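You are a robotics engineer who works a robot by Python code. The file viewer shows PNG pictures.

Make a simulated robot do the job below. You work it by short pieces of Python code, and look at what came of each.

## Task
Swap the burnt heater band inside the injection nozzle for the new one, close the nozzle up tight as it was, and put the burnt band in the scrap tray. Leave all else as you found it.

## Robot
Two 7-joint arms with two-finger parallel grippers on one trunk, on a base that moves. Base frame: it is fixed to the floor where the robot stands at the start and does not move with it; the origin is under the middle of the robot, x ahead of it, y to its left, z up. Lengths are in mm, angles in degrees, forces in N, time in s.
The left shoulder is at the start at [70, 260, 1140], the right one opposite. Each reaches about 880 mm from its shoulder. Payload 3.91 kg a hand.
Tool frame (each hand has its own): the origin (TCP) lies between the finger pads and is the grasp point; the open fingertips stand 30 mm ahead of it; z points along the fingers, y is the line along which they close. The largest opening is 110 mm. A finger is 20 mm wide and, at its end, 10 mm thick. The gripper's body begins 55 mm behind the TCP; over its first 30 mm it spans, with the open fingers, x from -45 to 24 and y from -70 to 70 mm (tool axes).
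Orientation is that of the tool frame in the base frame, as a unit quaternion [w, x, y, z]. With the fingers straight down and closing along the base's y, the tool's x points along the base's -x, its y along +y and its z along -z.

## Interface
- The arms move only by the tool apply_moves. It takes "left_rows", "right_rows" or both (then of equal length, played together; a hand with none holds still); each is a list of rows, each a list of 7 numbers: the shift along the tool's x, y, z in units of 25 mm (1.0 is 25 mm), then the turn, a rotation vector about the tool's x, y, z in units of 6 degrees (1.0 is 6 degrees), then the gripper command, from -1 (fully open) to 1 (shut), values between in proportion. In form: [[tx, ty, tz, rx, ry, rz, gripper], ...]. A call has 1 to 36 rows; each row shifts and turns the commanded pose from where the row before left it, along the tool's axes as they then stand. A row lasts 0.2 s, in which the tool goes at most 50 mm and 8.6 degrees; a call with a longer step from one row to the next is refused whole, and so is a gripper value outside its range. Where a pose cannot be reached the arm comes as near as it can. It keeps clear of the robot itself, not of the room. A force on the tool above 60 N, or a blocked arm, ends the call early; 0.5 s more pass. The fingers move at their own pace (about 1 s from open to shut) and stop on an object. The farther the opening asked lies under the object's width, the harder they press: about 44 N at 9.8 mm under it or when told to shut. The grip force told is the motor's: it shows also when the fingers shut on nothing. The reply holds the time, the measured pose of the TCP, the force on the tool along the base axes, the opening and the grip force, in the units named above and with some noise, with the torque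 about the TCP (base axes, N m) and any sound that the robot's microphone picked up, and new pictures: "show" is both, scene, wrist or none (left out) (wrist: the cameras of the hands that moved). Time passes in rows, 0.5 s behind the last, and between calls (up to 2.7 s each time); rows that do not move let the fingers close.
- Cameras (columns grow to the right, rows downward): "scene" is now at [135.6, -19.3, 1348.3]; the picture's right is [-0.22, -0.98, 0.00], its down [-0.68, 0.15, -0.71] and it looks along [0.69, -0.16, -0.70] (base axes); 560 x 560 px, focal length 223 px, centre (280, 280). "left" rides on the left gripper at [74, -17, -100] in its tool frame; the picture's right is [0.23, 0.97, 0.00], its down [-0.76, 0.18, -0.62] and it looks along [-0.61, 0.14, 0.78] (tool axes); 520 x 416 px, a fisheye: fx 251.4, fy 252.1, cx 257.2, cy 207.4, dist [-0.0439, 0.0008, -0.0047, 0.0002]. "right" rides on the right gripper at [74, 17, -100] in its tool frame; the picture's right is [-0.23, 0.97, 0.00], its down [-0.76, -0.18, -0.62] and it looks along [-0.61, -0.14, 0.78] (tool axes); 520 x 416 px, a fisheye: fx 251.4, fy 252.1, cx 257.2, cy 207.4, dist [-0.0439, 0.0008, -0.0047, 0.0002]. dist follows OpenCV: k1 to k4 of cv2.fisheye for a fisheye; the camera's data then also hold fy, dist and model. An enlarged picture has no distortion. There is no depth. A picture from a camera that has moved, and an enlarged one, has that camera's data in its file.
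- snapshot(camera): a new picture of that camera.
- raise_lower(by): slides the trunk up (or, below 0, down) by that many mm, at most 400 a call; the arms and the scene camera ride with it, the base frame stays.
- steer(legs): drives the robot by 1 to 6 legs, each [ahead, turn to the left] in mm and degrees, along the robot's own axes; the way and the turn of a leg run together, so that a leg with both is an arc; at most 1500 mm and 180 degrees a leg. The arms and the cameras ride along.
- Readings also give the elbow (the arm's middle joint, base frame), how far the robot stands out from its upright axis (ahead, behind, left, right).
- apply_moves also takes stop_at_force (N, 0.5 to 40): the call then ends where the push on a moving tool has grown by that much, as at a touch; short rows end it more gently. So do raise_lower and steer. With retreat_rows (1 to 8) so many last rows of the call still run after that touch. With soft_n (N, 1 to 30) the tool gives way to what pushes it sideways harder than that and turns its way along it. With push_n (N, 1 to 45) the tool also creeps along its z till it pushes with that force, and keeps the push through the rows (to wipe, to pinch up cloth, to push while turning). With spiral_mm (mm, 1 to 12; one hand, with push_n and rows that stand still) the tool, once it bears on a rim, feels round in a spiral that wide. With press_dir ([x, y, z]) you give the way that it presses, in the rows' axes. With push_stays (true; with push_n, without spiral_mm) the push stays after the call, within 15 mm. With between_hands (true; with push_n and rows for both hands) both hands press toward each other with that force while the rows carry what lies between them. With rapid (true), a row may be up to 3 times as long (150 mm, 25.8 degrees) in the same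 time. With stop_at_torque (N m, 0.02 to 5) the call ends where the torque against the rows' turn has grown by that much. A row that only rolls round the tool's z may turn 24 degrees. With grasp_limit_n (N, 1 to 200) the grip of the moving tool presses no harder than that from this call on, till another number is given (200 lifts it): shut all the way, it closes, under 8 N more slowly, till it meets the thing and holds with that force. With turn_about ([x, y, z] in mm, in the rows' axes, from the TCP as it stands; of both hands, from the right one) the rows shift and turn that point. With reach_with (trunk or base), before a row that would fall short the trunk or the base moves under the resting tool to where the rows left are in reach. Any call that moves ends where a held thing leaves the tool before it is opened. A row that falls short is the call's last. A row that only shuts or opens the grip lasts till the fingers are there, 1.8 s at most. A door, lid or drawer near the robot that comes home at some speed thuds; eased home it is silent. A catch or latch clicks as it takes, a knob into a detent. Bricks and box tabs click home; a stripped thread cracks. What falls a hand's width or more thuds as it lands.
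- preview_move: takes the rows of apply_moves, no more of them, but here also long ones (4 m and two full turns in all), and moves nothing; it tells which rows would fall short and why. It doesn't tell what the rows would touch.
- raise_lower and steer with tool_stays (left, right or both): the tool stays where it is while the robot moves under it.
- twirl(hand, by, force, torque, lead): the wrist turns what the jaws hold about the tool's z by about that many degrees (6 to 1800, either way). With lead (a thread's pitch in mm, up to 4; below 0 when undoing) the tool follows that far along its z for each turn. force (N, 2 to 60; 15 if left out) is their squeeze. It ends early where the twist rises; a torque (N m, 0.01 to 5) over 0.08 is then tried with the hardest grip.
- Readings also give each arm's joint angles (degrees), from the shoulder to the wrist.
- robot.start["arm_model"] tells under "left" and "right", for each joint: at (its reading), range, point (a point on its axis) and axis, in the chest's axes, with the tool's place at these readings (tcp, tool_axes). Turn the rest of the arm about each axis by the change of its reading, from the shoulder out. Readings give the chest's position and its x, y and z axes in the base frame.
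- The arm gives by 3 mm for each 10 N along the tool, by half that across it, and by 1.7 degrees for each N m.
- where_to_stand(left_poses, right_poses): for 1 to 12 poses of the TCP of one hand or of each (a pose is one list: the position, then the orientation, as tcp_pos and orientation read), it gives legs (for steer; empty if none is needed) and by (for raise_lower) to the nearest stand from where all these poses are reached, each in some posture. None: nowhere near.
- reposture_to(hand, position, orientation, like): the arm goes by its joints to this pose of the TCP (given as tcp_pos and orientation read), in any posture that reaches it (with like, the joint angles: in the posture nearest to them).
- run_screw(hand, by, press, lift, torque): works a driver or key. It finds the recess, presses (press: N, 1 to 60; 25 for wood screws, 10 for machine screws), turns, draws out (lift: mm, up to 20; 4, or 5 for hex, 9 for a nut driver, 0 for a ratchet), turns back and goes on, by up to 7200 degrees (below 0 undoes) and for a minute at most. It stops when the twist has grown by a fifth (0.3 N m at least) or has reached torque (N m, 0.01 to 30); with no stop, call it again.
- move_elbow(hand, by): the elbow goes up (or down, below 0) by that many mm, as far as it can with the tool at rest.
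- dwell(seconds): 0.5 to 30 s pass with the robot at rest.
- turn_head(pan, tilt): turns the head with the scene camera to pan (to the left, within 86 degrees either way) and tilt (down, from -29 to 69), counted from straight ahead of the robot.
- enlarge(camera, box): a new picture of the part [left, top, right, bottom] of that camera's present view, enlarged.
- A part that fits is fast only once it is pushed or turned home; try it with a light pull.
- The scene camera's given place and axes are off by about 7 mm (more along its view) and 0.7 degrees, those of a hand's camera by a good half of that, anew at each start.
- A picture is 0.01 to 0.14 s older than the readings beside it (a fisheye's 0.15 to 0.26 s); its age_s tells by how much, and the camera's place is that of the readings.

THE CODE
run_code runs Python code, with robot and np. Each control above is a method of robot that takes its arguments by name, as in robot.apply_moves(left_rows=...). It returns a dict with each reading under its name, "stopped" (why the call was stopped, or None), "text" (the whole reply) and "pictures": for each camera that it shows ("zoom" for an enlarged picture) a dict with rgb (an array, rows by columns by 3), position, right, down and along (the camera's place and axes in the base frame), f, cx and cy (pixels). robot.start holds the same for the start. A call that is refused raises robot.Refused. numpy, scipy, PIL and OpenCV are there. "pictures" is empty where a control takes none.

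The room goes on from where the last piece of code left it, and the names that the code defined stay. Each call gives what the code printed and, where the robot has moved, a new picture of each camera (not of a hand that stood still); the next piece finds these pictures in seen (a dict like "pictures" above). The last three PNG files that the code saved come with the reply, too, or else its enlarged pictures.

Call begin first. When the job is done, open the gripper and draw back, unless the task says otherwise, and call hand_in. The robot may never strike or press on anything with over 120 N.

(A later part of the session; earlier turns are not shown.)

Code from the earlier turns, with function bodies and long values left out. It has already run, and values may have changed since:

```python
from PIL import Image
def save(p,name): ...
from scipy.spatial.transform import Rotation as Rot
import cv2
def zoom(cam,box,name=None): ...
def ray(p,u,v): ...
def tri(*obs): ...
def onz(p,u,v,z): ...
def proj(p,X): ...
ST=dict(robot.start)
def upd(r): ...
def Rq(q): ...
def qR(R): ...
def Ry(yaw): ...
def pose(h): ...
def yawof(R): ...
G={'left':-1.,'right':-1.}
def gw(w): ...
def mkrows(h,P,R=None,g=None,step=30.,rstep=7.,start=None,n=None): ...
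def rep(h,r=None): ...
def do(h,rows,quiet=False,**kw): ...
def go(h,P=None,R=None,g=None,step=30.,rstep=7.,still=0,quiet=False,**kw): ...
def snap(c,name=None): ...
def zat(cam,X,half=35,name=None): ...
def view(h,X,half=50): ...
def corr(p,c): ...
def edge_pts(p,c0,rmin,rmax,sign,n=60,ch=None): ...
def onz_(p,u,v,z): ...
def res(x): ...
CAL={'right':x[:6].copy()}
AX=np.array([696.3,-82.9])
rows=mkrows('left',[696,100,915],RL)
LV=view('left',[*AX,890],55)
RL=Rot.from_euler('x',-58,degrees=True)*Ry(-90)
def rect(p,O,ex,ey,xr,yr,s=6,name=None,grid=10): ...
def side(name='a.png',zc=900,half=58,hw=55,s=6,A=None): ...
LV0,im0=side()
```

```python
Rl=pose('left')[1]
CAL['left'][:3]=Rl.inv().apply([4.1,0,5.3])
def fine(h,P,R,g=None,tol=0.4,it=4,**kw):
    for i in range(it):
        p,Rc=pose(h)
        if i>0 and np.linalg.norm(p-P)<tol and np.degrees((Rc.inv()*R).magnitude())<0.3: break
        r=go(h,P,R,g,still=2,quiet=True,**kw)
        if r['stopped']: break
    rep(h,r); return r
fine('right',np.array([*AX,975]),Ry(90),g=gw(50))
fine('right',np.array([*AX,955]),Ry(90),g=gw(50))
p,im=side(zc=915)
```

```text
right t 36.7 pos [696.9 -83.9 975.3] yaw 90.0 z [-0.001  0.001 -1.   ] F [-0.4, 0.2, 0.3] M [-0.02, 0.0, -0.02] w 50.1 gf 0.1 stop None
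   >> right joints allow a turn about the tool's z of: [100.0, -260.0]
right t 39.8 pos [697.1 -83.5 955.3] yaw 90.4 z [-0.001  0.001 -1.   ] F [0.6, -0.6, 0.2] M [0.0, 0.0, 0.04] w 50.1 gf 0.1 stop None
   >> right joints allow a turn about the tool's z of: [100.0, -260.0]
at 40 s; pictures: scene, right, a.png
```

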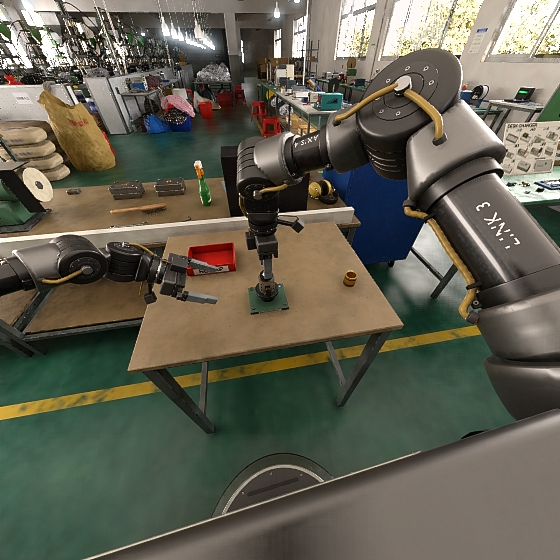

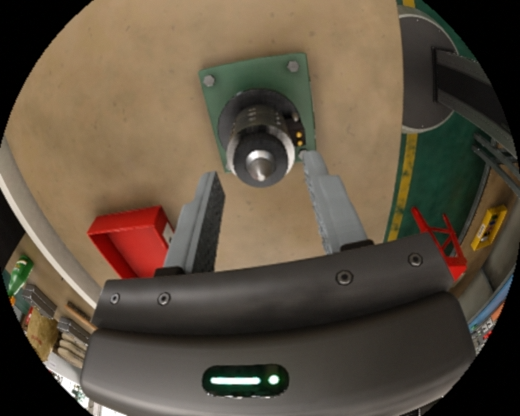

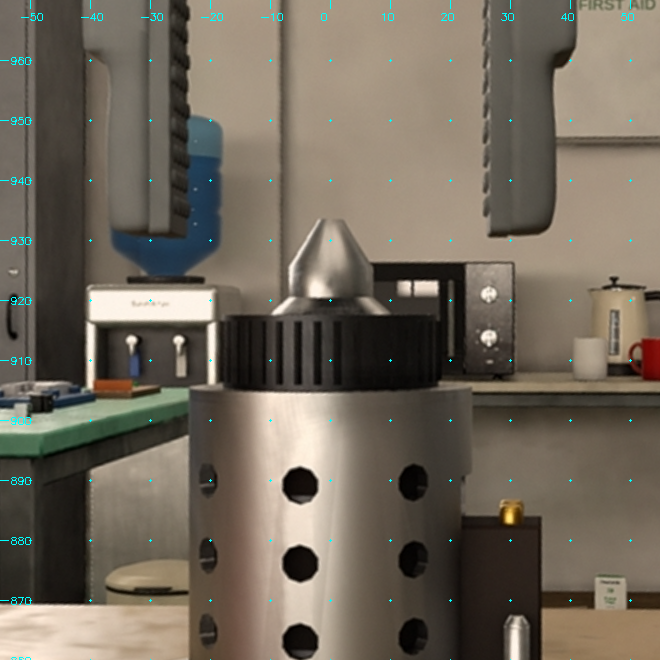

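```python
for i in range(3):
    go('right',[*AX,955],Ry(90),g=gw(27),still=2)
p,R=pose('right')
r=do('right',[[0,0,1/25,0,0,0,gw(27)]]*20,stop_at_force=2.5)
r=upd(robot.dwell(seconds=0.5)); rep('right',r)
p,im=side(zc=915)
```

```text
right t 41.0 pos [695.  -83.  955.2] yaw 89.8 z [ 0.006 -0.    -1.   ] F [-1.1, 0.0, -0.2] M [0.01, 0.0, 0.03] w 27.2 gf 0.0 stop None
   >> right joints allow a turn about the tool's z of: [100.0, -260.0]
right t 41.7 pos [696.8 -82.8 954.5] yaw 89.8 z [-0.001  0.001 -1.   ] F [1.2, -0.9, 0.0] M [0.0, 0.0, -0.04] w 27.2 gf 0.1 stop None
   >> right joints allow a turn about the tool's z of: [100.0, -260.0]
right t 42.5 pos [696.  -82.4 954.9] yaw 90.5 z [-0.001 -0.001 -1.   ] F [-0.1, -0.6, -0.1] M [0.01, -0.02, 0.03] w 27.2 gf 0.0 stop None
   >> right joints allow a turn about the tool's z of: [100.0, -260.0]
right t 46.1 pos [694.7 -81.9 941. ] yaw 90.5 z [ 0.    -0.003 -1.   ] F [-0.8, 0.6, 1.0] M [0.0, 0.01, -0.02] w 27.2 gf 0.1 stop stopped in row 16 (right hand): the force on the tool changed by as much as was asked; the commanded pose now lies on the row's line, as far along as the tool got
   >> right joints allow a turn about the tool's z of: [100.0, -260.0] | stopped in row 16 (right hand): the force on the tool changed by as much as was asked; the commanded pose now lies on the row's line, as far along as the tool got
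right t 46.6 pos [694.7 -81.9 941. ] yaw 90.5 z [-0.001 -0.001 -1.   ] F [0.5, -0.2, -0.3] M [-0.01, 0.01, 0.02] w 26.8 gf 0.1 stop None
at 47 s; pictures: scene, right, a.png
```

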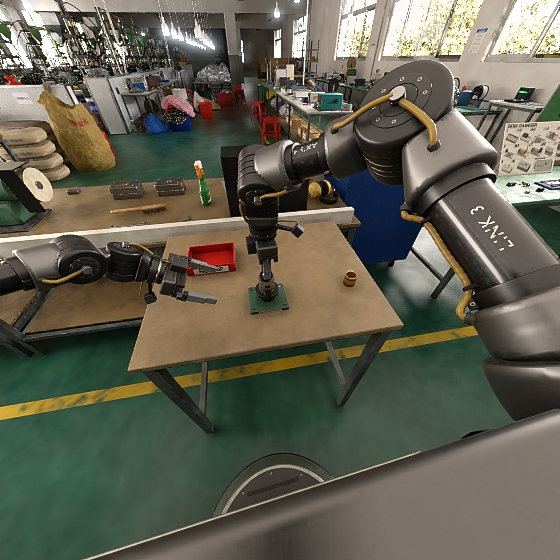

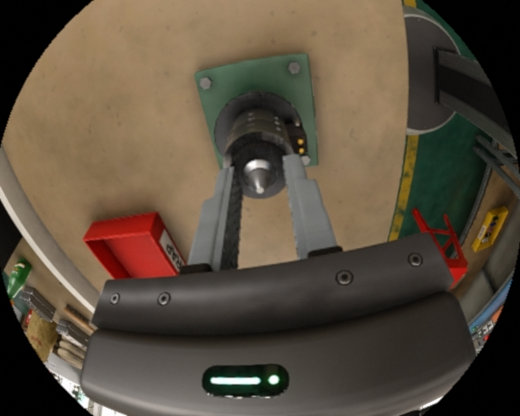

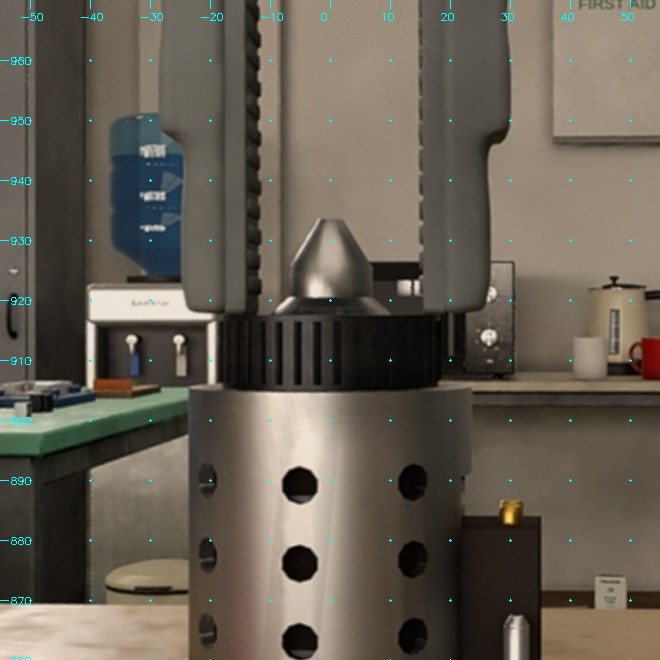

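```python
FT=23.3
def rep(h,r=None):
    p,R=pose(h); z=R.as_matrix()[:,2]
    print(h,'t',ST['clock'],'pos',p.round(1),'yaw %.1f'%yawof(R),'z',z[:2].round(3),'F',ST[h+'_force'],'M',ST[h+'_moment'],'w',ST[h+'_gripper_width'],'gf',ST[h+'_gripper_force'])
    if r is not None:
        ex=[l for l in r['text'].split('\n') if not any(l.startswith(k) for k in ('clock','left_','right_','trunk travel','robot x','stands out','chest','head pan','right joints allow','left joints allow'))]
        if ex: print('   >>',' | '.join(ex))
def fine(h,P,R,g=None,tol=0.45,it=6,gain=0.6,**kw):
    P=np.array(P,float)
    r=go(h,P,R,g,still=2,quiet=True,**kw)
    for i in range(it):
        if r['stopped']: break
        p,Rc=pose(h); rv=(Rc.inv()*R).as_rotvec()
        if np.linalg.norm(p-P)<tol and np.degrees(np.linalg.norm(rv))<0.35: break
        r=go(h,p+gain*(P-p),Rc*Rot.from_rotvec(rv*gain),g,still=1,quiet=True,**kw)
    rep(h,r); return r
go('right',[*AX,945],Ry(90),still=1)
go('right',[*AX,945],Ry(90),g=gw(52),still=3)
fine('right',[*AX,930.8],Ry(90))
p,im=side(zc=915)
```

```text
right t 48.0 pos [698.6 -83.  946.2] yaw 90.0 z [-0.004  0.004] F [0.1, 0.4, -0.6] M [0.01, 0.02, -0.01] w 26.8 gf 0.1
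right t 48.9 pos [694.3 -83.1 946.4] yaw 89.9 z [ 0.004 -0.001] F [0.1, -0.1, -0.3] M [0.0, 0.03, -0.01] w 52.0 gf 0.1
right t 52.7 pos [696.5 -83.5 932.6] yaw 89.8 z [-0.003  0.003] F [0.5, 0.5, 0.3] M [-0.01, 0.0, 0.0] w 52.0 gf 0.0
at 53 s; pictures: scene, right, a.png
```

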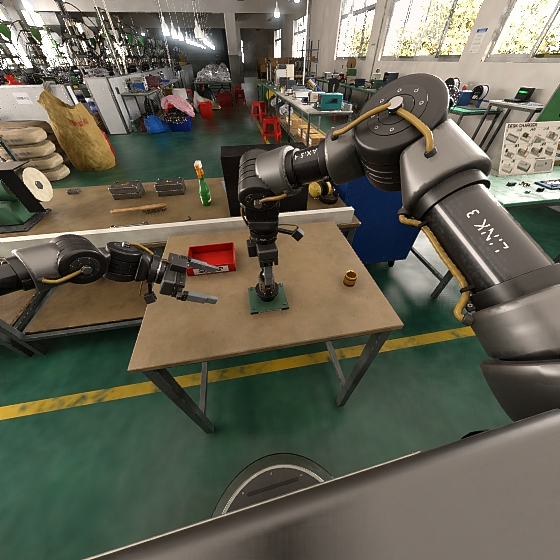

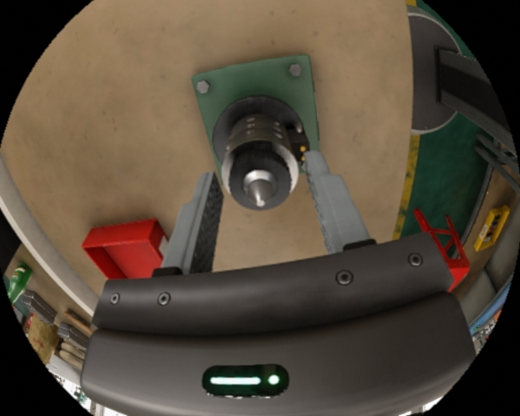

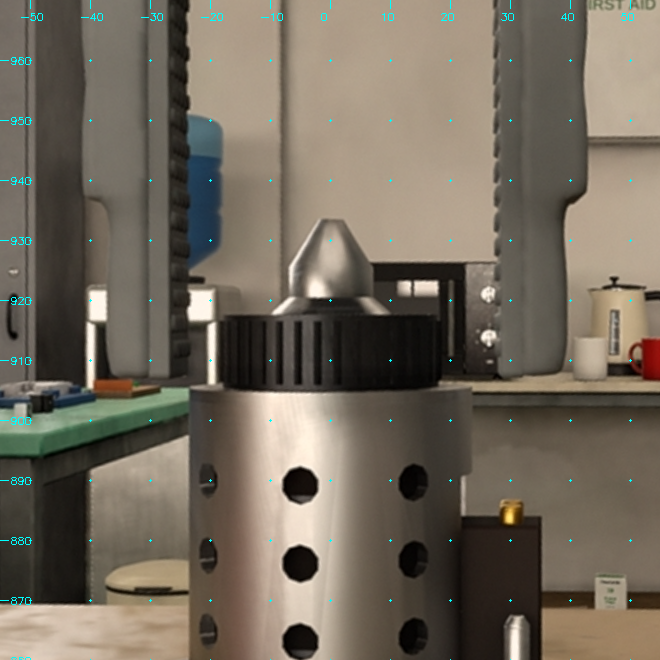

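```python
rep('right')
ims=[]
for i in range(4):
    g=G['right']
    do('right',[[0,0,-4/25,0,0,0,g],[0,0,4/25,0,0,0,g],[0,0,0,0,0,0,g],[0,0,0,0,0,0,g]])
    p,im=side(name=None,zc=915); rep('right'); ims.append(im[280:420])
Image.fromarray(np.vstack(ims)).save('a.png')
```

```text
right t 53.2 pos [696.5 -83.5 932.5] yaw 89.8 z [-0.003  0.003] F [0.4, 0.0, -0.5] M [-0.02, 0.01, 0.01] w 52.0 gf 0.1
right t 54.1 pos [696.7 -85.1 932.8] yaw 89.8 z [-0.003  0.003] F [0.0, 0.2, 0.4] M [0.02, 0.0, -0.04] w 52.0 gf 0.1
right t 54.6 pos [696.6 -85.  932.9] yaw 89.8 z [-0.003  0.003] F [-0.1, 0.0, 0.3] M [-0.02, -0.01, 0.01] w 52.0 gf 0.1
right t 55.5 pos [697.1 -85.  933.1] yaw 89.8 z [-0.003  0.003] F [0.0, 0.0, 0.2] M [0.02, -0.02, 0.01] w 52.0 gf 0.0
right t 56.0 pos [697.  -84.9 933.1] yaw 89.8 z [-0.003  0.003] F [0.1, -0.8, -0.2] M [-0.02, 0.02, -0.03] w 52.0 gf 0.0
right t 56.9 pos [697.3 -83.  931.9] yaw 89.8 z [-0.001  0.001] F [0.1, 0.1, -0.2] M [-0.03, 0.01, 0.01] w 52.0 gf 0.1
right t 57.4 pos [697.2 -83.1 931.9] yaw 89.8 z [-0.003  0.003] F [-0.5, 0.6, -0.4] M [0.01, 0.01, 0.01] w 52.0 gf 0.1
right t 58.3 pos [696.2 -83.7 932.8] yaw 89.8 z [-0.003  0.003] F [-0.8, 0.1, 0.6] M [0.0, -0.06, 0.01] w 52.0 gf 0.0
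right t 58.8 pos [696.1 -83.5 932.8] yaw 89.8 z [-0.003  0.003] F [0.2, 0.1, -0.2] M [-0.01, 0.01, 0.02] w 52.0 gf 0.0
at 59 s; pictures: scene, a.png
```

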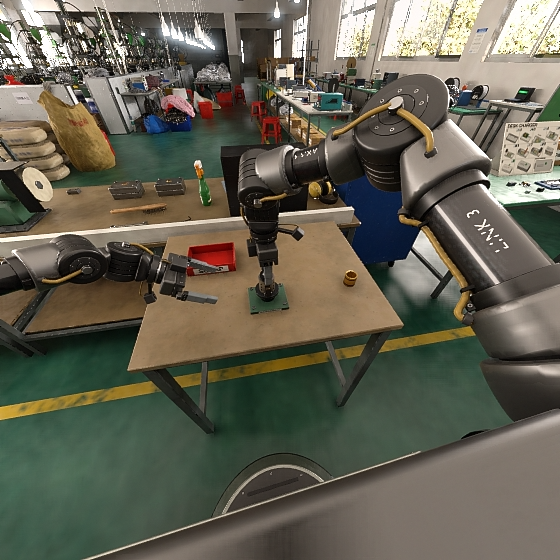

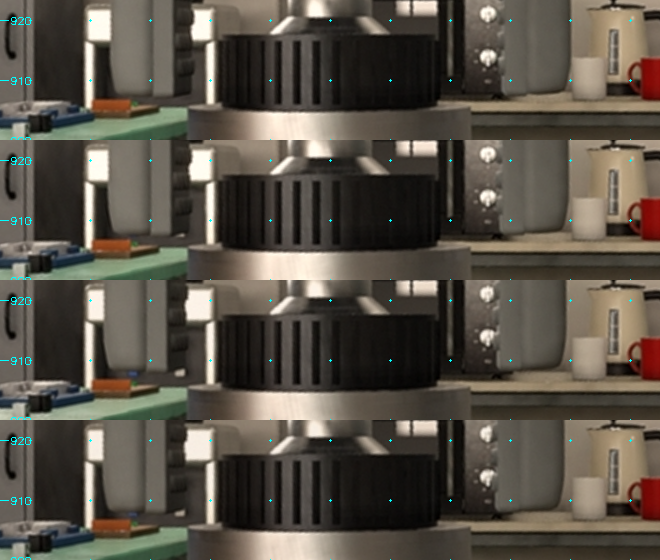

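```python
def rel(h,d=(0,0,0),dyaw=0,g=None,step=20.,rstep=7.,still=2,quiet=False,**kw):
    p,R=pose(h)
    return go(h,p+np.array(d,float),Rot.from_euler('z',dyaw,degrees=True)*R,g,step,rstep,still,quiet,**kw)
def grip(h,g,n=3,**kw):
    return do(h,[[0,0,0,0,0,0,g]]*n,**kw)
def dw(h='right',s=1.0):
    r=upd(robot.dwell(seconds=s)); rep(h,r); return np.array(ST[h+'_force']),np.array(ST[h+'_moment'])
rel('right',[1.3,0.5,0])
grip('right',1,grasp_limit_n=20); dw()
p,im=side(zc=915)
zoom('scene',[246,255,286,295],'b.png');
```

```text
right t 59.5 pos [696.4 -81.9 933.1] yaw 89.8 z [-0.001  0.001] F [-1.0, 0.9, 0.4] M [-0.02, 0.03, -0.01] w 52.0 gf 0.1
right t 61.3 pos [697.9 -82.4 933.5] yaw 89.8 z [-0.001  0.001] F [-0.5, -0.4, 0.4] M [-0.03, -0.09, -0.05] w 35.3 gf 22.0
right t 62.3 pos [697.9 -82.4 933.5] yaw 89.8 z [-0.004  0.001] F [-1.6, 0.4, 0.8] M [-0.04, -0.07, 0.0] w 35.3 gf 21.4
at 63 s; pictures: scene, right, a.png, b.png
```

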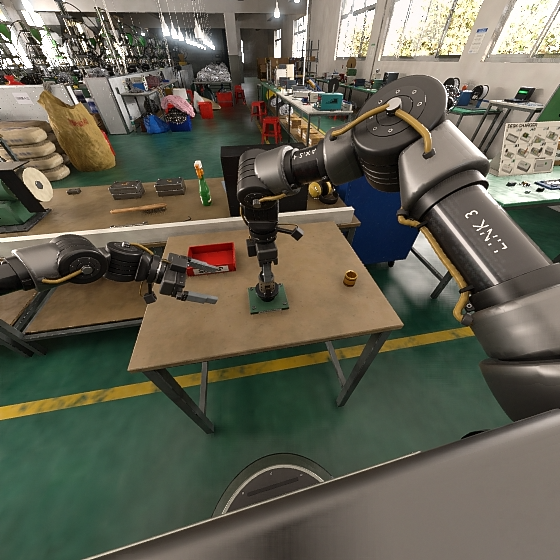

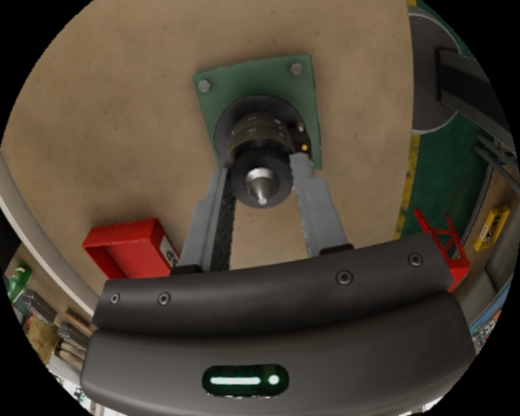

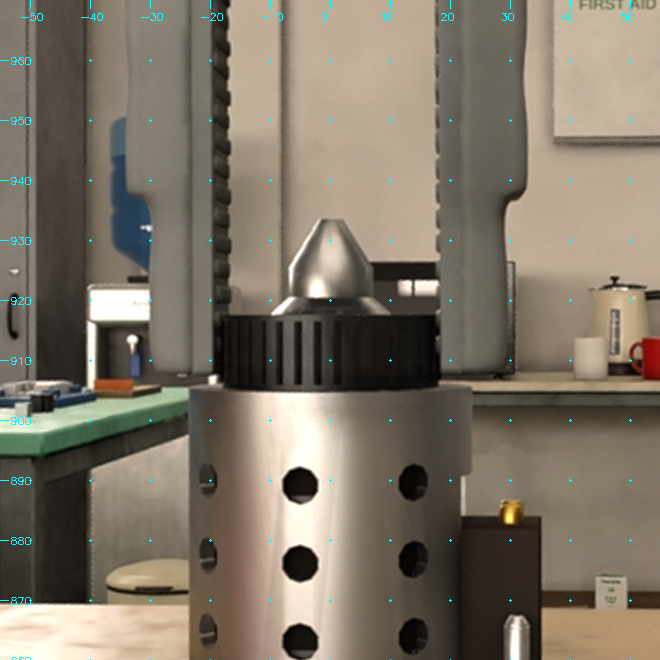

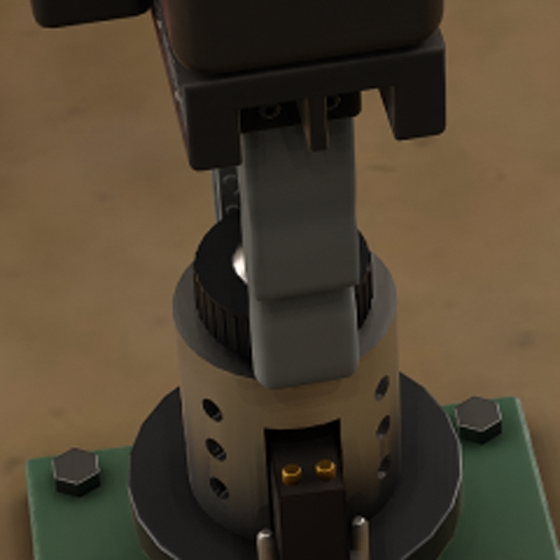

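```python
REF90=view('right',[*AX,920],50)
grip('right',gw(48),n=2)
rel('right',dyaw=-80,rstep=8)
grip('right',1,grasp_limit_n=20); dw()
REF10=view('right',[*AX,920],50); save(REF10,'b.png'); save(REF90,'c.png')
p,im=side(zc=915)
```

```text
right t 63.8 pos [698.2 -82.2 933.3] yaw 89.8 z [-0.004  0.001] F [1.0, 0.1, -0.2] M [-0.03, 0.02, 0.02] w 48.0 gf 0.1
right t 66.7 pos [697.8 -82.6 930.8] yaw 9.9 z [0. 0.] F [0.0, -1.3, 0.7] M [0.01, 0.01, 0.01] w 48.0 gf 0.0
right t 68.5 pos [698.1 -82.3 931.3] yaw 10.1 z [-0.002 -0.002] F [-0.9, 2.7, 0.7] M [-0.12, -0.01, 0.02] w 34.3 gf 17.1
right t 69.5 pos [698.1 -82.3 931.3] yaw 10.1 z [-0.002 -0.   ] F [0.9, 3.2, 0.9] M [0.11, -0.06, 0.09] w 34.3 gf 17.3
at 70 s; pictures: scene, right, b.png, c.png, a.png
```

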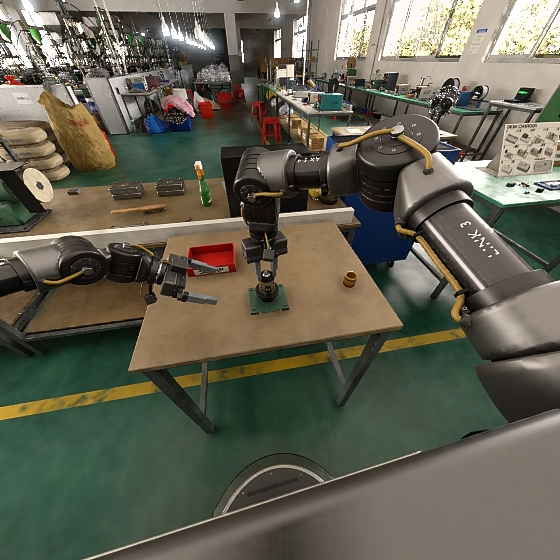

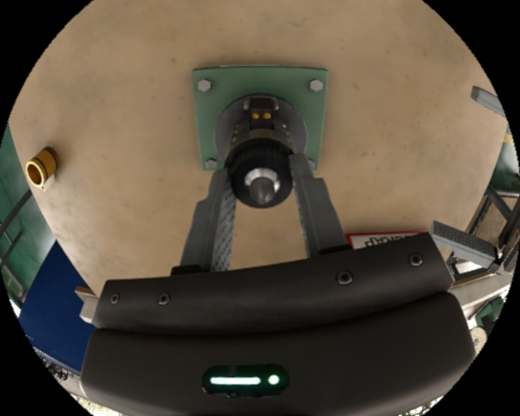

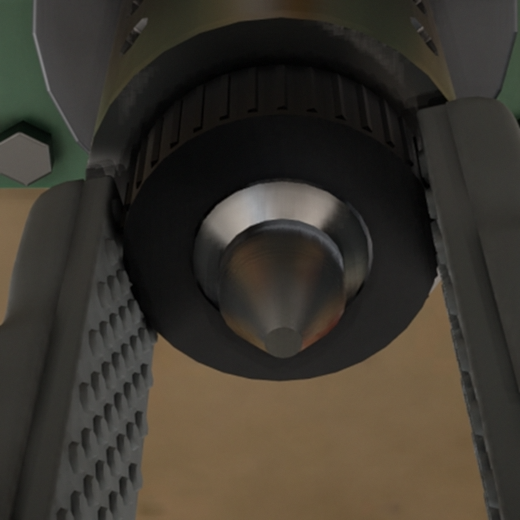

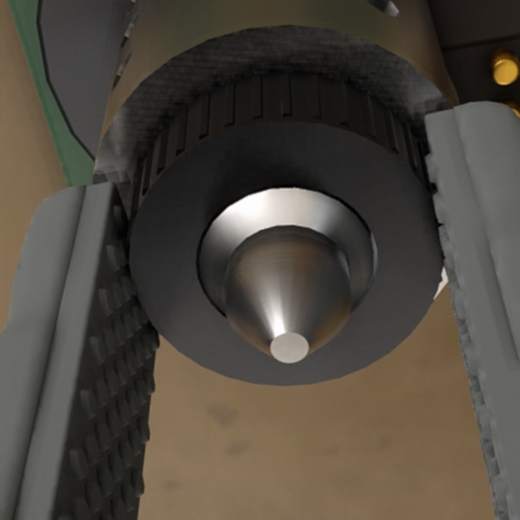

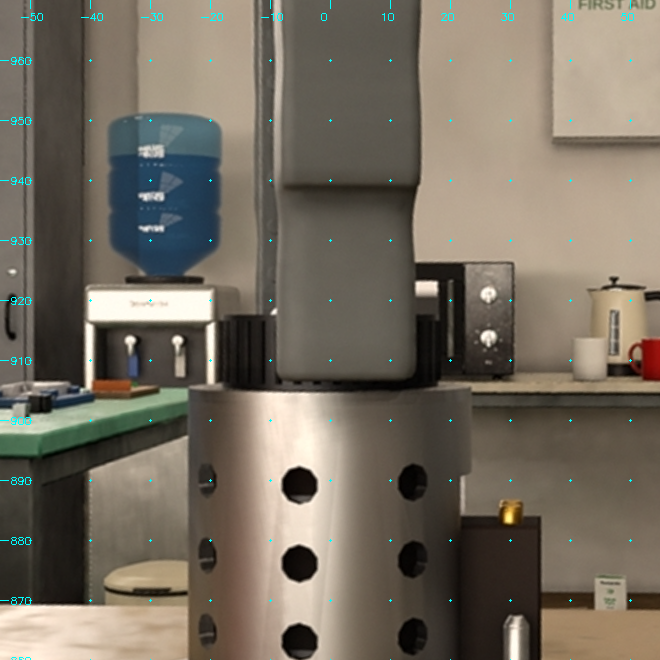

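```python
AXR=np.array([697.6,-82.0])
rel('right',[0,0.4,0.2])
grip('right',1,grasp_limit_n=200); dw()
for i in range(10):
    rel('right',dyaw=0.6 if i<6 else 2,still=3)
    if abs(ST['right_moment'][2])>1.6: break
p,im=side(zc=915)
```

```text
right t 70.7 pos [698.1 -82.3 931.3] yaw 10.1 z [0. 0.] F [0.5, 4.1, 0.9] M [-0.05, -0.06, 0.09] w 34.3 gf 17.0
right t 71.4 pos [698.1 -82.3 931.3] yaw 10.3 z [-0.     0.002] F [-0.7, 2.5, 1.7] M [0.11, -0.11, 0.07] w 33.9 gf 42.8
right t 72.4 pos [698.1 -82.4 931.3] yaw 10.4 z [-0.     0.004] F [0.5, 3.8, -0.7] M [-0.27, -0.09, 0.03] w 33.9 gf 42.3
right t 73.3 pos [698.1 -82.4 931.3] yaw 10.4 z [-0.     0.004] F [-0.3, 1.6, 0.8] M [0.32, 0.04, 0.08] w 33.9 gf 42.1
right t 74.2 pos [698.1 -82.4 931.3] yaw 10.9 z [-0.     0.004] F [0.2, 3.9, 0.6] M [-0.07, -0.01, -0.21] w 33.9 gf 42.4
right t 75.1 pos [698.1 -82.4 931.3] yaw 11.5 z [-0.001  0.006] F [-0.4, 2.5, 0.2] M [-0.04, -0.01, -0.13] w 33.9 gf 42.1
right t 76.0 pos [698.1 -82.4 931.3] yaw 12.2 z [-0.     0.004] F [0.1, 2.3, 1.7] M [-0.08, 0.03, -0.21] w 33.9 gf 42.4
right t 76.9 pos [698.  -82.3 931.3] yaw 13.1 z [0.004 0.002] F [0.5, 0.5, 0.8] M [0.27, 0.1, -0.08] w 33.9 gf 42.4
right t 77.8 pos [698.  -82.3 931.3] yaw 13.2 z [0.004 0.002] F [1.0, 1.8, 0.0] M [-0.22, -0.02, -0.12] w 33.9 gf 41.8
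right t 78.7 pos [698.  -82.4 931.3] yaw 15.3 z [0.004 0.003] F [0.2, 2.5, 0.2] M [0.24, 0.0, -0.11] w 33.9 gf 42.6
right t 79.6 pos [698.  -82.3 931.3] yaw 17.4 z [0.002 0.002] F [-1.4, 0.9, 1.5] M [0.23, 0.06, -0.12] w 33.9 gf 41.7
right t 80.5 pos [698.  -82.3 931.3] yaw 19.6 z [0.002 0.002] F [0.3, 1.4, 0.4] M [0.03, 0.1, -0.13] w 33.9 gf 42.4
right t 81.4 pos [698.  -82.3 931.3] yaw 21.3 z [0.004 0.003] F [1.0, 2.3, 0.9] M [0.26, 0.05, -0.07] w 33.9 gf 42.3
at 82 s; pictures: scene, right, a.png
```

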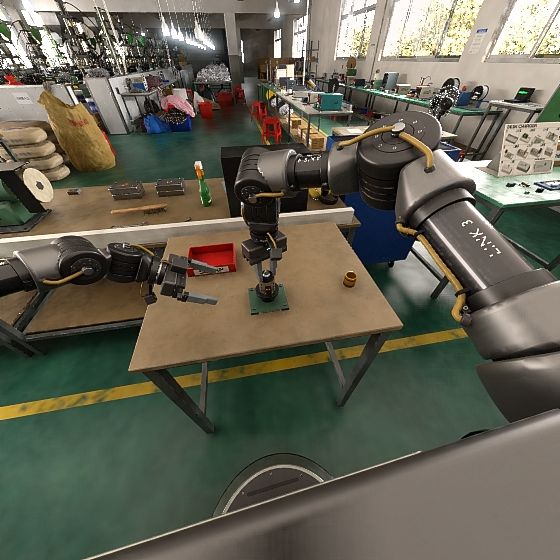

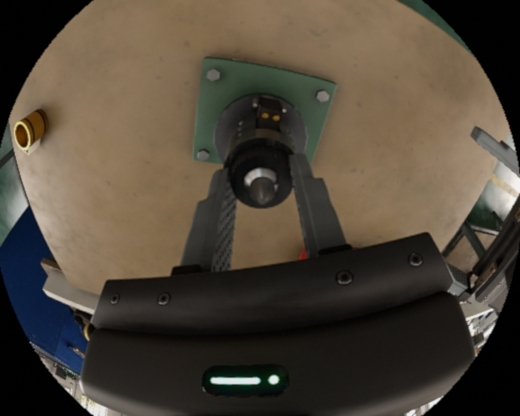

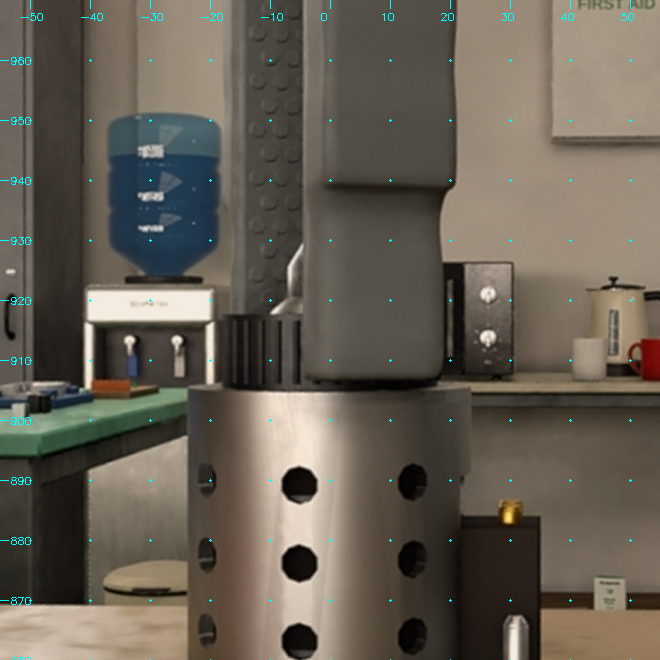

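```python
TURN=11.0
dz=0.3
for i in range(5):
    r=rel('right',[0,0,dz],dyaw=60,rstep=8.5,still=4); TURN+=60
    if r['stopped']: break
    print(TURN,dz)
    dz=float(np.clip(0.35+0.15*ST['right_force'][2],0,1))
p,im=side(zc=915)
print(ST['right_joint angles'])
```

```text
right t 84.4 pos [697.  -82.  932.3] yaw 81.4 z [-0.004  0.002] F [-0.9, -0.5, 2.1] M [-0.04, -0.01, 0.05] w 33.9 gf 42.7
71.0 0.3
right t 86.9 pos [696.9 -82.  932.6] yaw 141.6 z [-0.003 -0.003] F [-2.2, 0.5, -0.3] M [0.04, 0.02, 0.03] w 33.9 gf 42.2
131.0 0.665
right t 89.4 pos [696.7 -82.1 932.8] yaw -158.3 z [-0.001 -0.004] F [-3.0, -0.1, -2.9] M [-0.26, -0.08, 0.06] w 33.9 gf 42.2
191.0 0.305
right t 91.9 pos [696.3 -83.2 931.8] yaw -98.3 z [ 0.004 -0.002] F [-0.3, -0.8, -0.3] M [0.02, 0.05, 0.01] w 33.9 gf 42.4
251.0 0.0
right t 94.4 pos [696.5 -83.3 932.1] yaw -38.6 z [0.003 0.001] F [0.4, -0.4, -1.3] M [0.1, 0.07, 0.0] w 33.9 gf 42.3
311.0 0.305
[115.5, 0.4, -131.5, 78.0, -53.8, 32.9, -152.5]
at 95 s; pictures: scene, right, a.png
```

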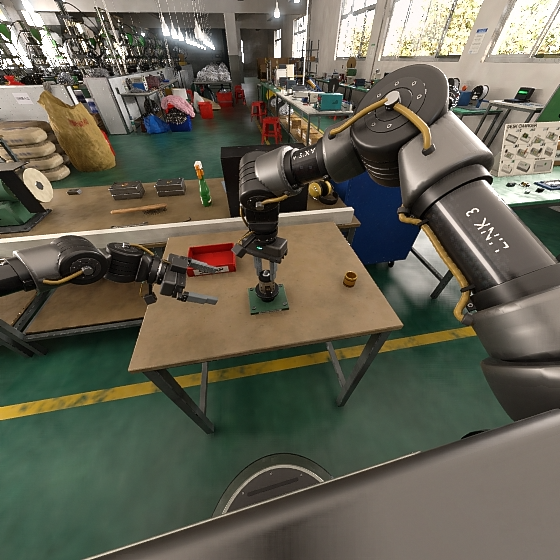

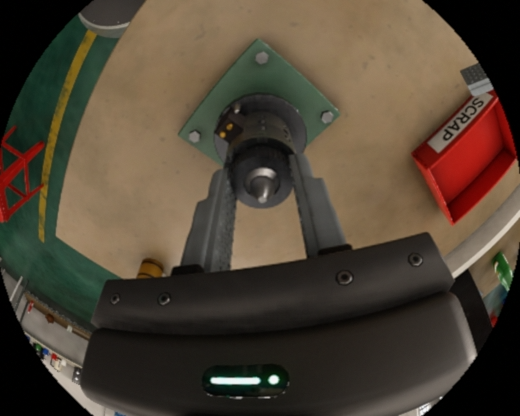

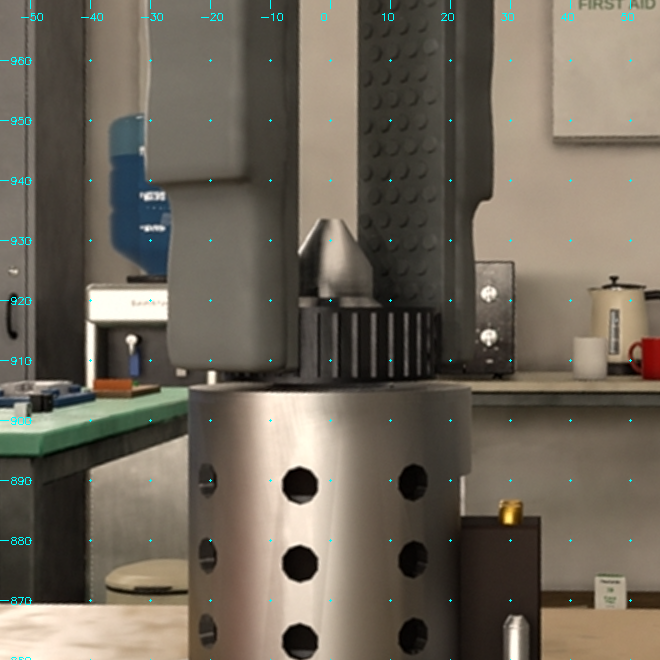

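```python
def roll(h,dyaw,g=None,per=20.,still=1,quiet=True,**kw):
    g=G[h] if g is None else g
    n=int(np.ceil(abs(dyaw)/per))
    return do(h,[[0,0,0,0,0,-dyaw/n/6.,g]]*n+[[0,0,0,0,0,0,g]]*still,quiet=quiet,**kw)
def helix(h,dyaw,pitch=1.5,still=3,quiet=False,**kw):
    n=int(np.ceil(abs(dyaw)/8.4)); g=G[h]
    return do(h,[[0,0,-pitch*dyaw/360/n/25,0,0,-dyaw/n/6.,g]]*n+[[0,0,0,0,0,0,g]]*still,quiet=quiet,**kw)
def tz(h,d,still=2,quiet=True,step=5.,**kw):
    n=int(np.ceil(abs(d)/step)); g=G[h]
    return do(h,[[0,0,-d/n/25,0,0,0,g]]*n+[[0,0,0,0,0,0,g]]*still,quiet=quiet,**kw)
def undo_stroke():
    global TURN
    grip('right',gw(44),n=1,quiet=True); roll('right',-300); grip('right',1,n=2,quiet=True)
    tz('right',1.2,still=3,quiet=False)
    for i in range(5):
        r=helix('right',60); TURN+=60; print('   turn',TURN)
        if r['stopped']: return 'stop'
        if ST['right_force'][2]>-1.5:
            tz('right',1.0,still=4,quiet=False)
            if ST['right_force'][2]>-1.5: return 'free'
            tz('right',-1.0)
    tz('right',-1.2); return 'on'
s=undo_stroke(); print(s)
p,im=side(zc=915)
```

```text
right t 100.6 pos [699.4 -82.  932.9] yaw 21.7 z [ 0.007 -0.003] F [-0.1, 3.2, -3.4] M [0.01, -0.03, -0.04] w 33.9 gf 44.2
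right t 102.9 pos [697.2 -79.7 933.4] yaw 81.9 z [0.006 0.005] F [0.4, 3.4, 0.9] M [0.03, 0.06, -0.04] w 33.9 gf 43.6
   turn 371.0
right t 104.0 pos [697.2 -79.7 933.4] yaw 81.9 z [0.006 0.005] F [-0.8, 2.5, -1.4] M [0.04, 0.02, 0.0] w 33.9 gf 44.2
free
at 105 s; pictures: scene, right, a.png
```

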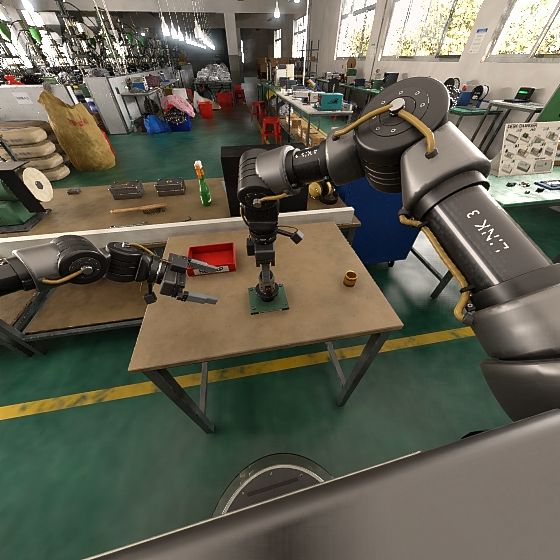

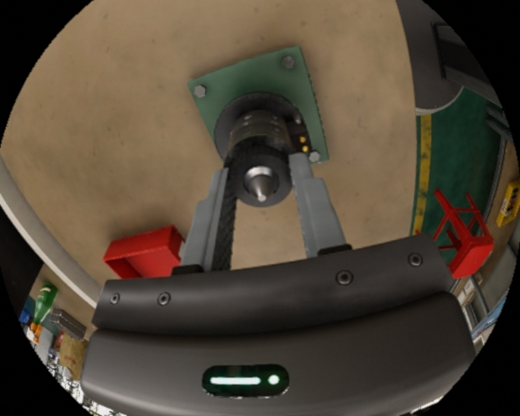

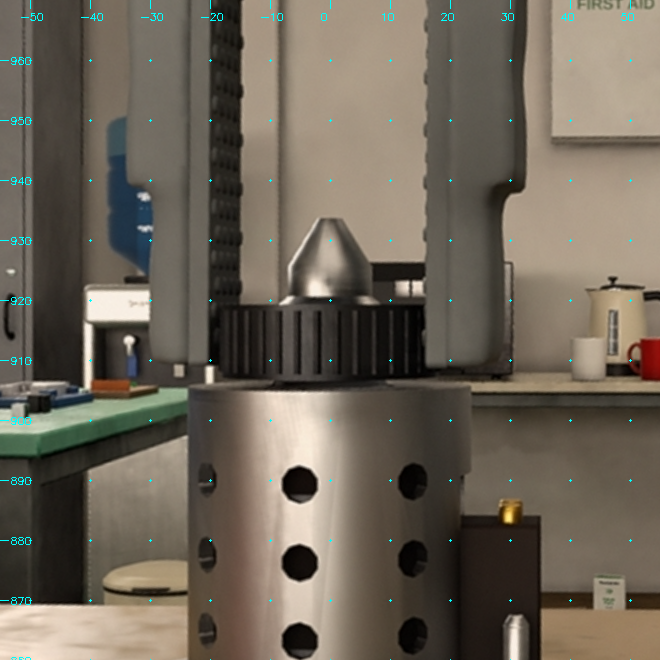

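```python
for i in range(3):
    tz('right',0.8,still=4,quiet=False)
    if ST['right_force'][2]<-5: break
p,im=side(zc=915)
```

```text
right t 105.6 pos [697.2 -79.7 933.4] yaw 81.9 z [0.006 0.005] F [-2.4, 2.7, -4.4] M [0.09, -0.04, 0.06] w 33.9 gf 44.0
right t 106.7 pos [697.2 -79.7 933.4] yaw 81.9 z [0.006 0.005] F [-2.3, 3.7, -6.4] M [0.07, -0.09, -0.04] w 33.9 gf 44.2
at 107 s; pictures: scene, a.png
```

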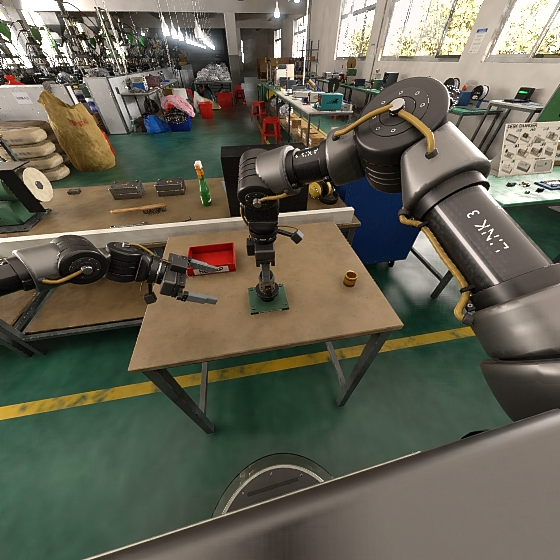

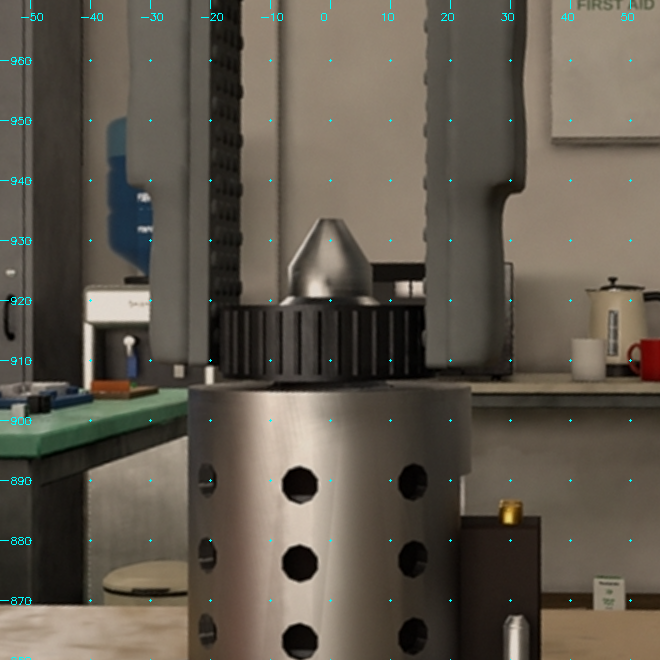

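```python
def relax(h='right',gxy=0.1,gz=0.25,fz=0,lev=True,quiet=True):
    F=np.array(ST[h+'_force']); p,R=pose(h)
    d=np.array([gxy*F[0],gxy*F[1],gz*(F[2]-fz)]); d=np.clip(d,-2,2)
    Rt=Ry(yawof(R)) if lev else R
    rv=(R.inv()*Rt).as_rotvec()*0.5
    return go(h,p+d,R*Rot.from_rotvec(rv),still=3,quiet=quiet)
def pulltest():
    tot=0
    for i in range(4):
        tz('right',1.0,still=4); tot+=1
        if ST['right_force'][2]<-4:
            rep('right'); relax(); return 'on'
    rep('right'); return 'free'
def turn_on(total):
    global TURN
    for i in range(int(round(total/60))):
        r=helix('right',60,quiet=True); TURN+=60; print(TURN,end=' '); rep('right',r)
        if r['stopped']: return 'stop'
        relax(gz=0.1,fz=-1)
    return pulltest()
relax(quiet=False); 
s=turn_on(240); print(s)
p,im=side(zc=915)
```

```text
right t 108.1 pos [697.3 -79.7 933.4] yaw 81.7 z [0.006 0.002] F [-0.2, 2.7, -5.6] M [0.13, -0.1, -0.04] w 33.7 gf 43.6
431.0 right t 110.4 pos [696.1 -81.7 934.7] yaw 141.6 z [-0.001  0.004] F [-3.5, 2.8, -3.5] M [0.14, 0.05, -0.03] w 33.7 gf 44.3
491.0 right t 113.6 pos [696.  -83.2 933.5] yaw -158.4 z [ 0.    -0.002] F [-2.1, -1.1, -3.4] M [-0.23, -0.01, 0.02] w 33.7 gf 43.9
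551.0 right t 116.9 pos [696.8 -82.4 933.8] yaw -98.4 z [ 0.003 -0.   ] F [1.0, -2.3, 0.7] M [0.02, 0.0, -0.05] w 33.7 gf 44.2
611.0 right t 120.1 pos [697.4 -83.3 935.4] yaw -38.1 z [ 0.006 -0.   ] F [2.9, -1.4, -0.1] M [-0.05, 0.02, -0.05] w 33.7 gf 44.2
right t 124.3 pos [697.4 -83.3 935.4] yaw -38.3 z [ 0.004 -0.001] F [1.1, -0.6, -5.9] M [-0.02, -0.06, 0.03] w 33.7 gf 44.0
on
at 126 s; pictures: scene, right, a.png
```

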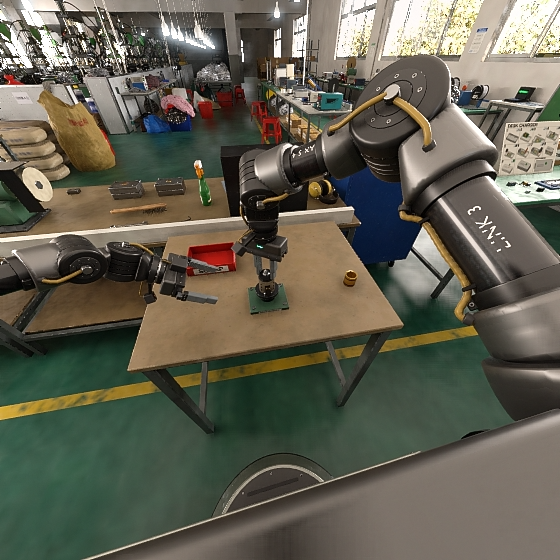

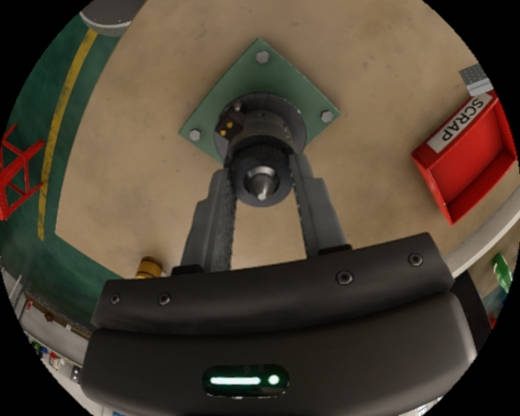

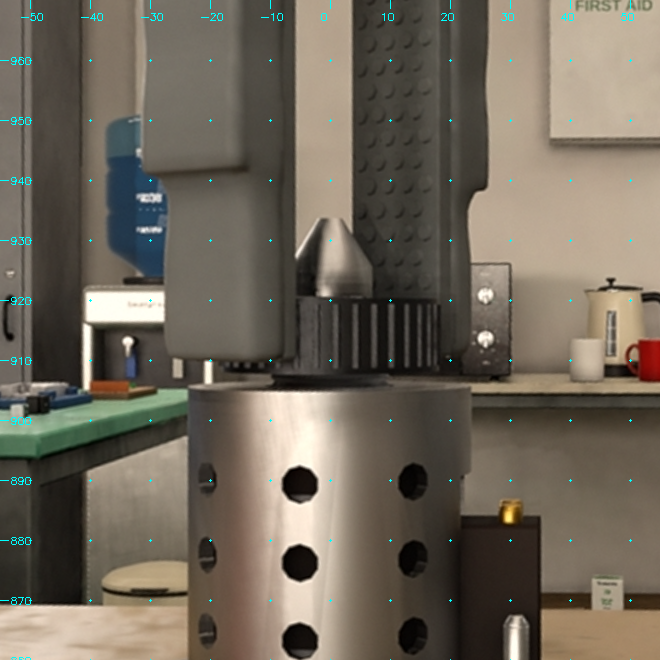

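```python
def regrip(back=-300,dz=0):
    grip('right',gw(44),n=1,quiet=True); roll('right',back)
    if dz: tz('right',dz)
    grip('right',1,n=3,quiet=False)
for k in range(2):
    regrip(dz=-0.5 if k==0 else 0)
    s=turn_on(300); print(s)
    if s!='on': break
p,im=side(zc=915)
```

```text
right t 132.1 pos [697.7 -83.  935.7] yaw 21.7 z [ 0.003 -0.004] F [2.2, -1.7, 1.5] M [0.0, 0.02, 0.02] w 33.8 gf 43.8
671.0 right t 134.4 pos [697.6 -82.9 936. ] yaw 81.4 z [ 0.003 -0.   ] F [2.9, -0.8, 0.9] M [-0.01, -0.07, -0.03] w 33.8 gf 43.9
731.0 right t 137.6 pos [697.5 -83.  936.2] yaw 141.8 z [-0.001 -0.002] F [1.1, 0.6, 2.6] M [0.13, -0.06, -0.02] w 33.8 gf 43.7
791.0 right t 140.8 pos [697.1 -81.6 936.5] yaw -158.4 z [-0.002 -0.   ] F [-0.5, -0.9, 0.6] M [0.02, -0.06, 0.0] w 33.8 gf 43.8
851.0 right t 144.0 pos [697.2 -81.7 936.8] yaw -98.5 z [ 0.001 -0.002] F [-0.8, 0.9, 0.9] M [-0.02, 0.04, 0.01] w 33.8 gf 43.6
911.0 right t 147.2 pos [697.3 -81.7 937. ] yaw -38.4 z [-0.003 -0.001] F [-0.3, -0.6, 1.1] M [-0.01, -0.01, -0.02] w 33.8 gf 43.7
right t 150.3 pos [697.4 -81.7 937. ] yaw -38.4 z [-0.004 -0.001] F [-2.2, -0.8, -5.1] M [-0.02, -0.03, 0.0] w 33.8 gf 43.8
on
right t 156.5 pos [697.2 -81.8 938.1] yaw 21.7 z [-0.004 -0.003] F [-0.2, -0.5, 0.4] M [-0.03, -0.01, 0.03] w 33.6 gf 43.1
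971.0 right t 158.8 pos [697.6 -83.  939.1] yaw 81.8 z [0.004 0.001] F [0.7, 0.7, 3.7] M [0.01, 0.01, -0.01] w 33.6 gf 43.5
1031.0 right t 162.0 pos [697.3 -83.1 939.4] yaw 141.7 z [ 0.002 -0.001] F [0.3, -0.3, 2.8] M [-0.01, 0.02, -0.05] w 33.6 gf 43.4
1091.0 right t 165.2 pos [697.3 -83.5 939.6] yaw -158.3 z [-0.     0.002] F [0.4, -0.5, 0.0] M [-0.03, 0.02, 0.04] w 33.6 gf 43.9
1151.0 right t 168.4 pos [697.1 -82.5 939.8] yaw -98.6 z [-0.001  0.002] F [-0.7, -0.8, 0.7] M [0.01, -0.02, 0.0] w 33.6 gf 43.1
1211.0 right t 171.6 pos [697.3 -82.4 940. ] yaw -37.9 z [ 0.001 -0.003] F [2.4, -0.8, 1.6] M [0.0, 0.0, -0.05] w 33.6 gf 43.5
right t 175.8 pos [697.4 -82.4 940. ] yaw -38.3 z [ 0.001 -0.003] F [-1.8, -0.3, -5.7] M [-0.05, 0.01, 0.06] w 33.6 gf 43.8
on
at 177 s; pictures: scene, right, a.png
```

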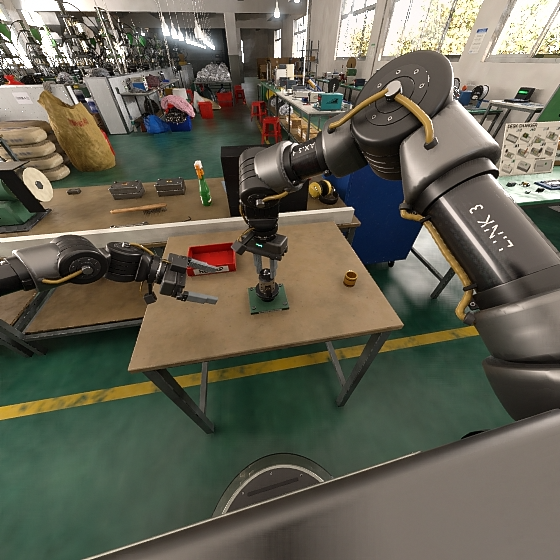

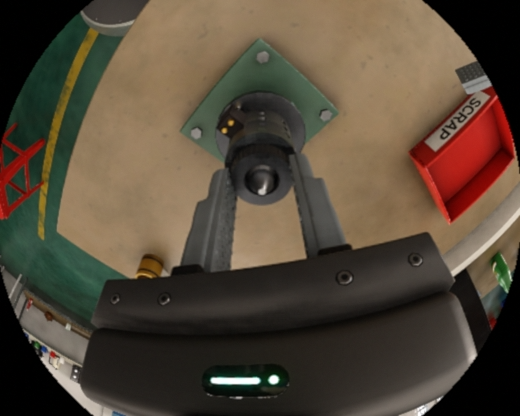

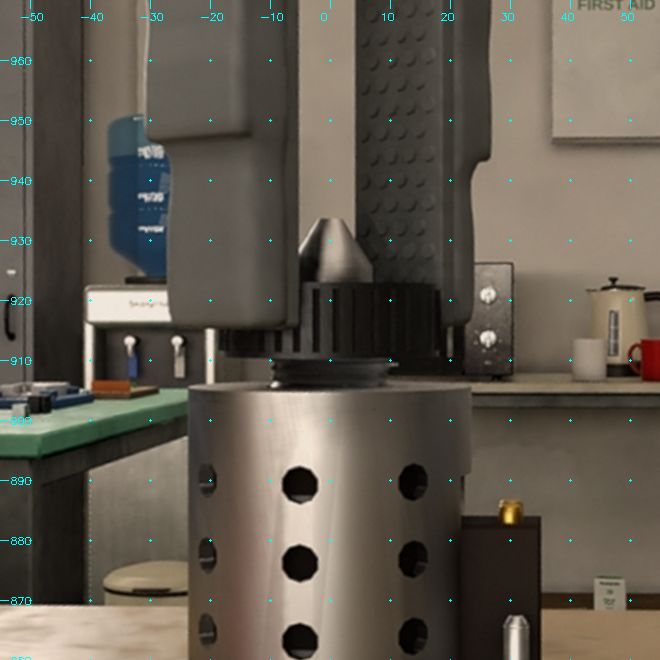

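```python
for k in range(2):
    regrip(dz=-4.5 if k==0 else -1.5)
    s=turn_on(300); print(s)
    if s!='on': break
p,im=side(zc=915)
```

```text
right t 183.6 pos [697.4 -81.7 936.9] yaw 21.8 z [-0.002 -0.002] F [-0.3, -0.1, -0.2] M [0.02, 0.0, 0.04] w 33.8 gf 43.8
1271.0 right t 185.9 pos [697.8 -82.1 936.3] yaw 82.0 z [ 0.001 -0.002] F [0.0, 3.8, 0.3] M [-0.02, 0.02, 0.0] w 33.8 gf 44.0
1331.0 right t 189.1 pos [697.4 -82.2 936.5] yaw 141.6 z [ 0. -0.] F [0.2, 2.1, 0.6] M [0.01, 0.01, -0.03] w 33.8 gf 43.5
1391.0 right t 192.3 pos [697.4 -82.5 936.8] yaw -158.3 z [ 0.001 -0.004] F [0.4, -1.1, 1.4] M [0.0, -0.02, 0.04] w 33.8 gf 44.4
1451.0 right t 195.5 pos [697.3 -83.4 937.3] yaw -98.1 z [-0.    -0.003] F [-1.0, -1.0, 1.7] M [0.0, 0.02, -0.03] w 33.8 gf 44.3
1511.0 right t 198.7 pos [697.9 -83.8 937.3] yaw -38.3 z [-0.004  0.001] F [-0.2, -0.5, -0.5] M [0.0, -0.03, -0.03] w 33.8 gf 43.9
right t 204.0 pos [697.8 -81.8 940.7] yaw -38.5 z [-0.004  0.001] F [0.4, -0.6, -0.6] M [-0.01, 0.01, 0.06] w 33.8 gf 44.2
free
at 205 s; pictures: scene, a.png
```

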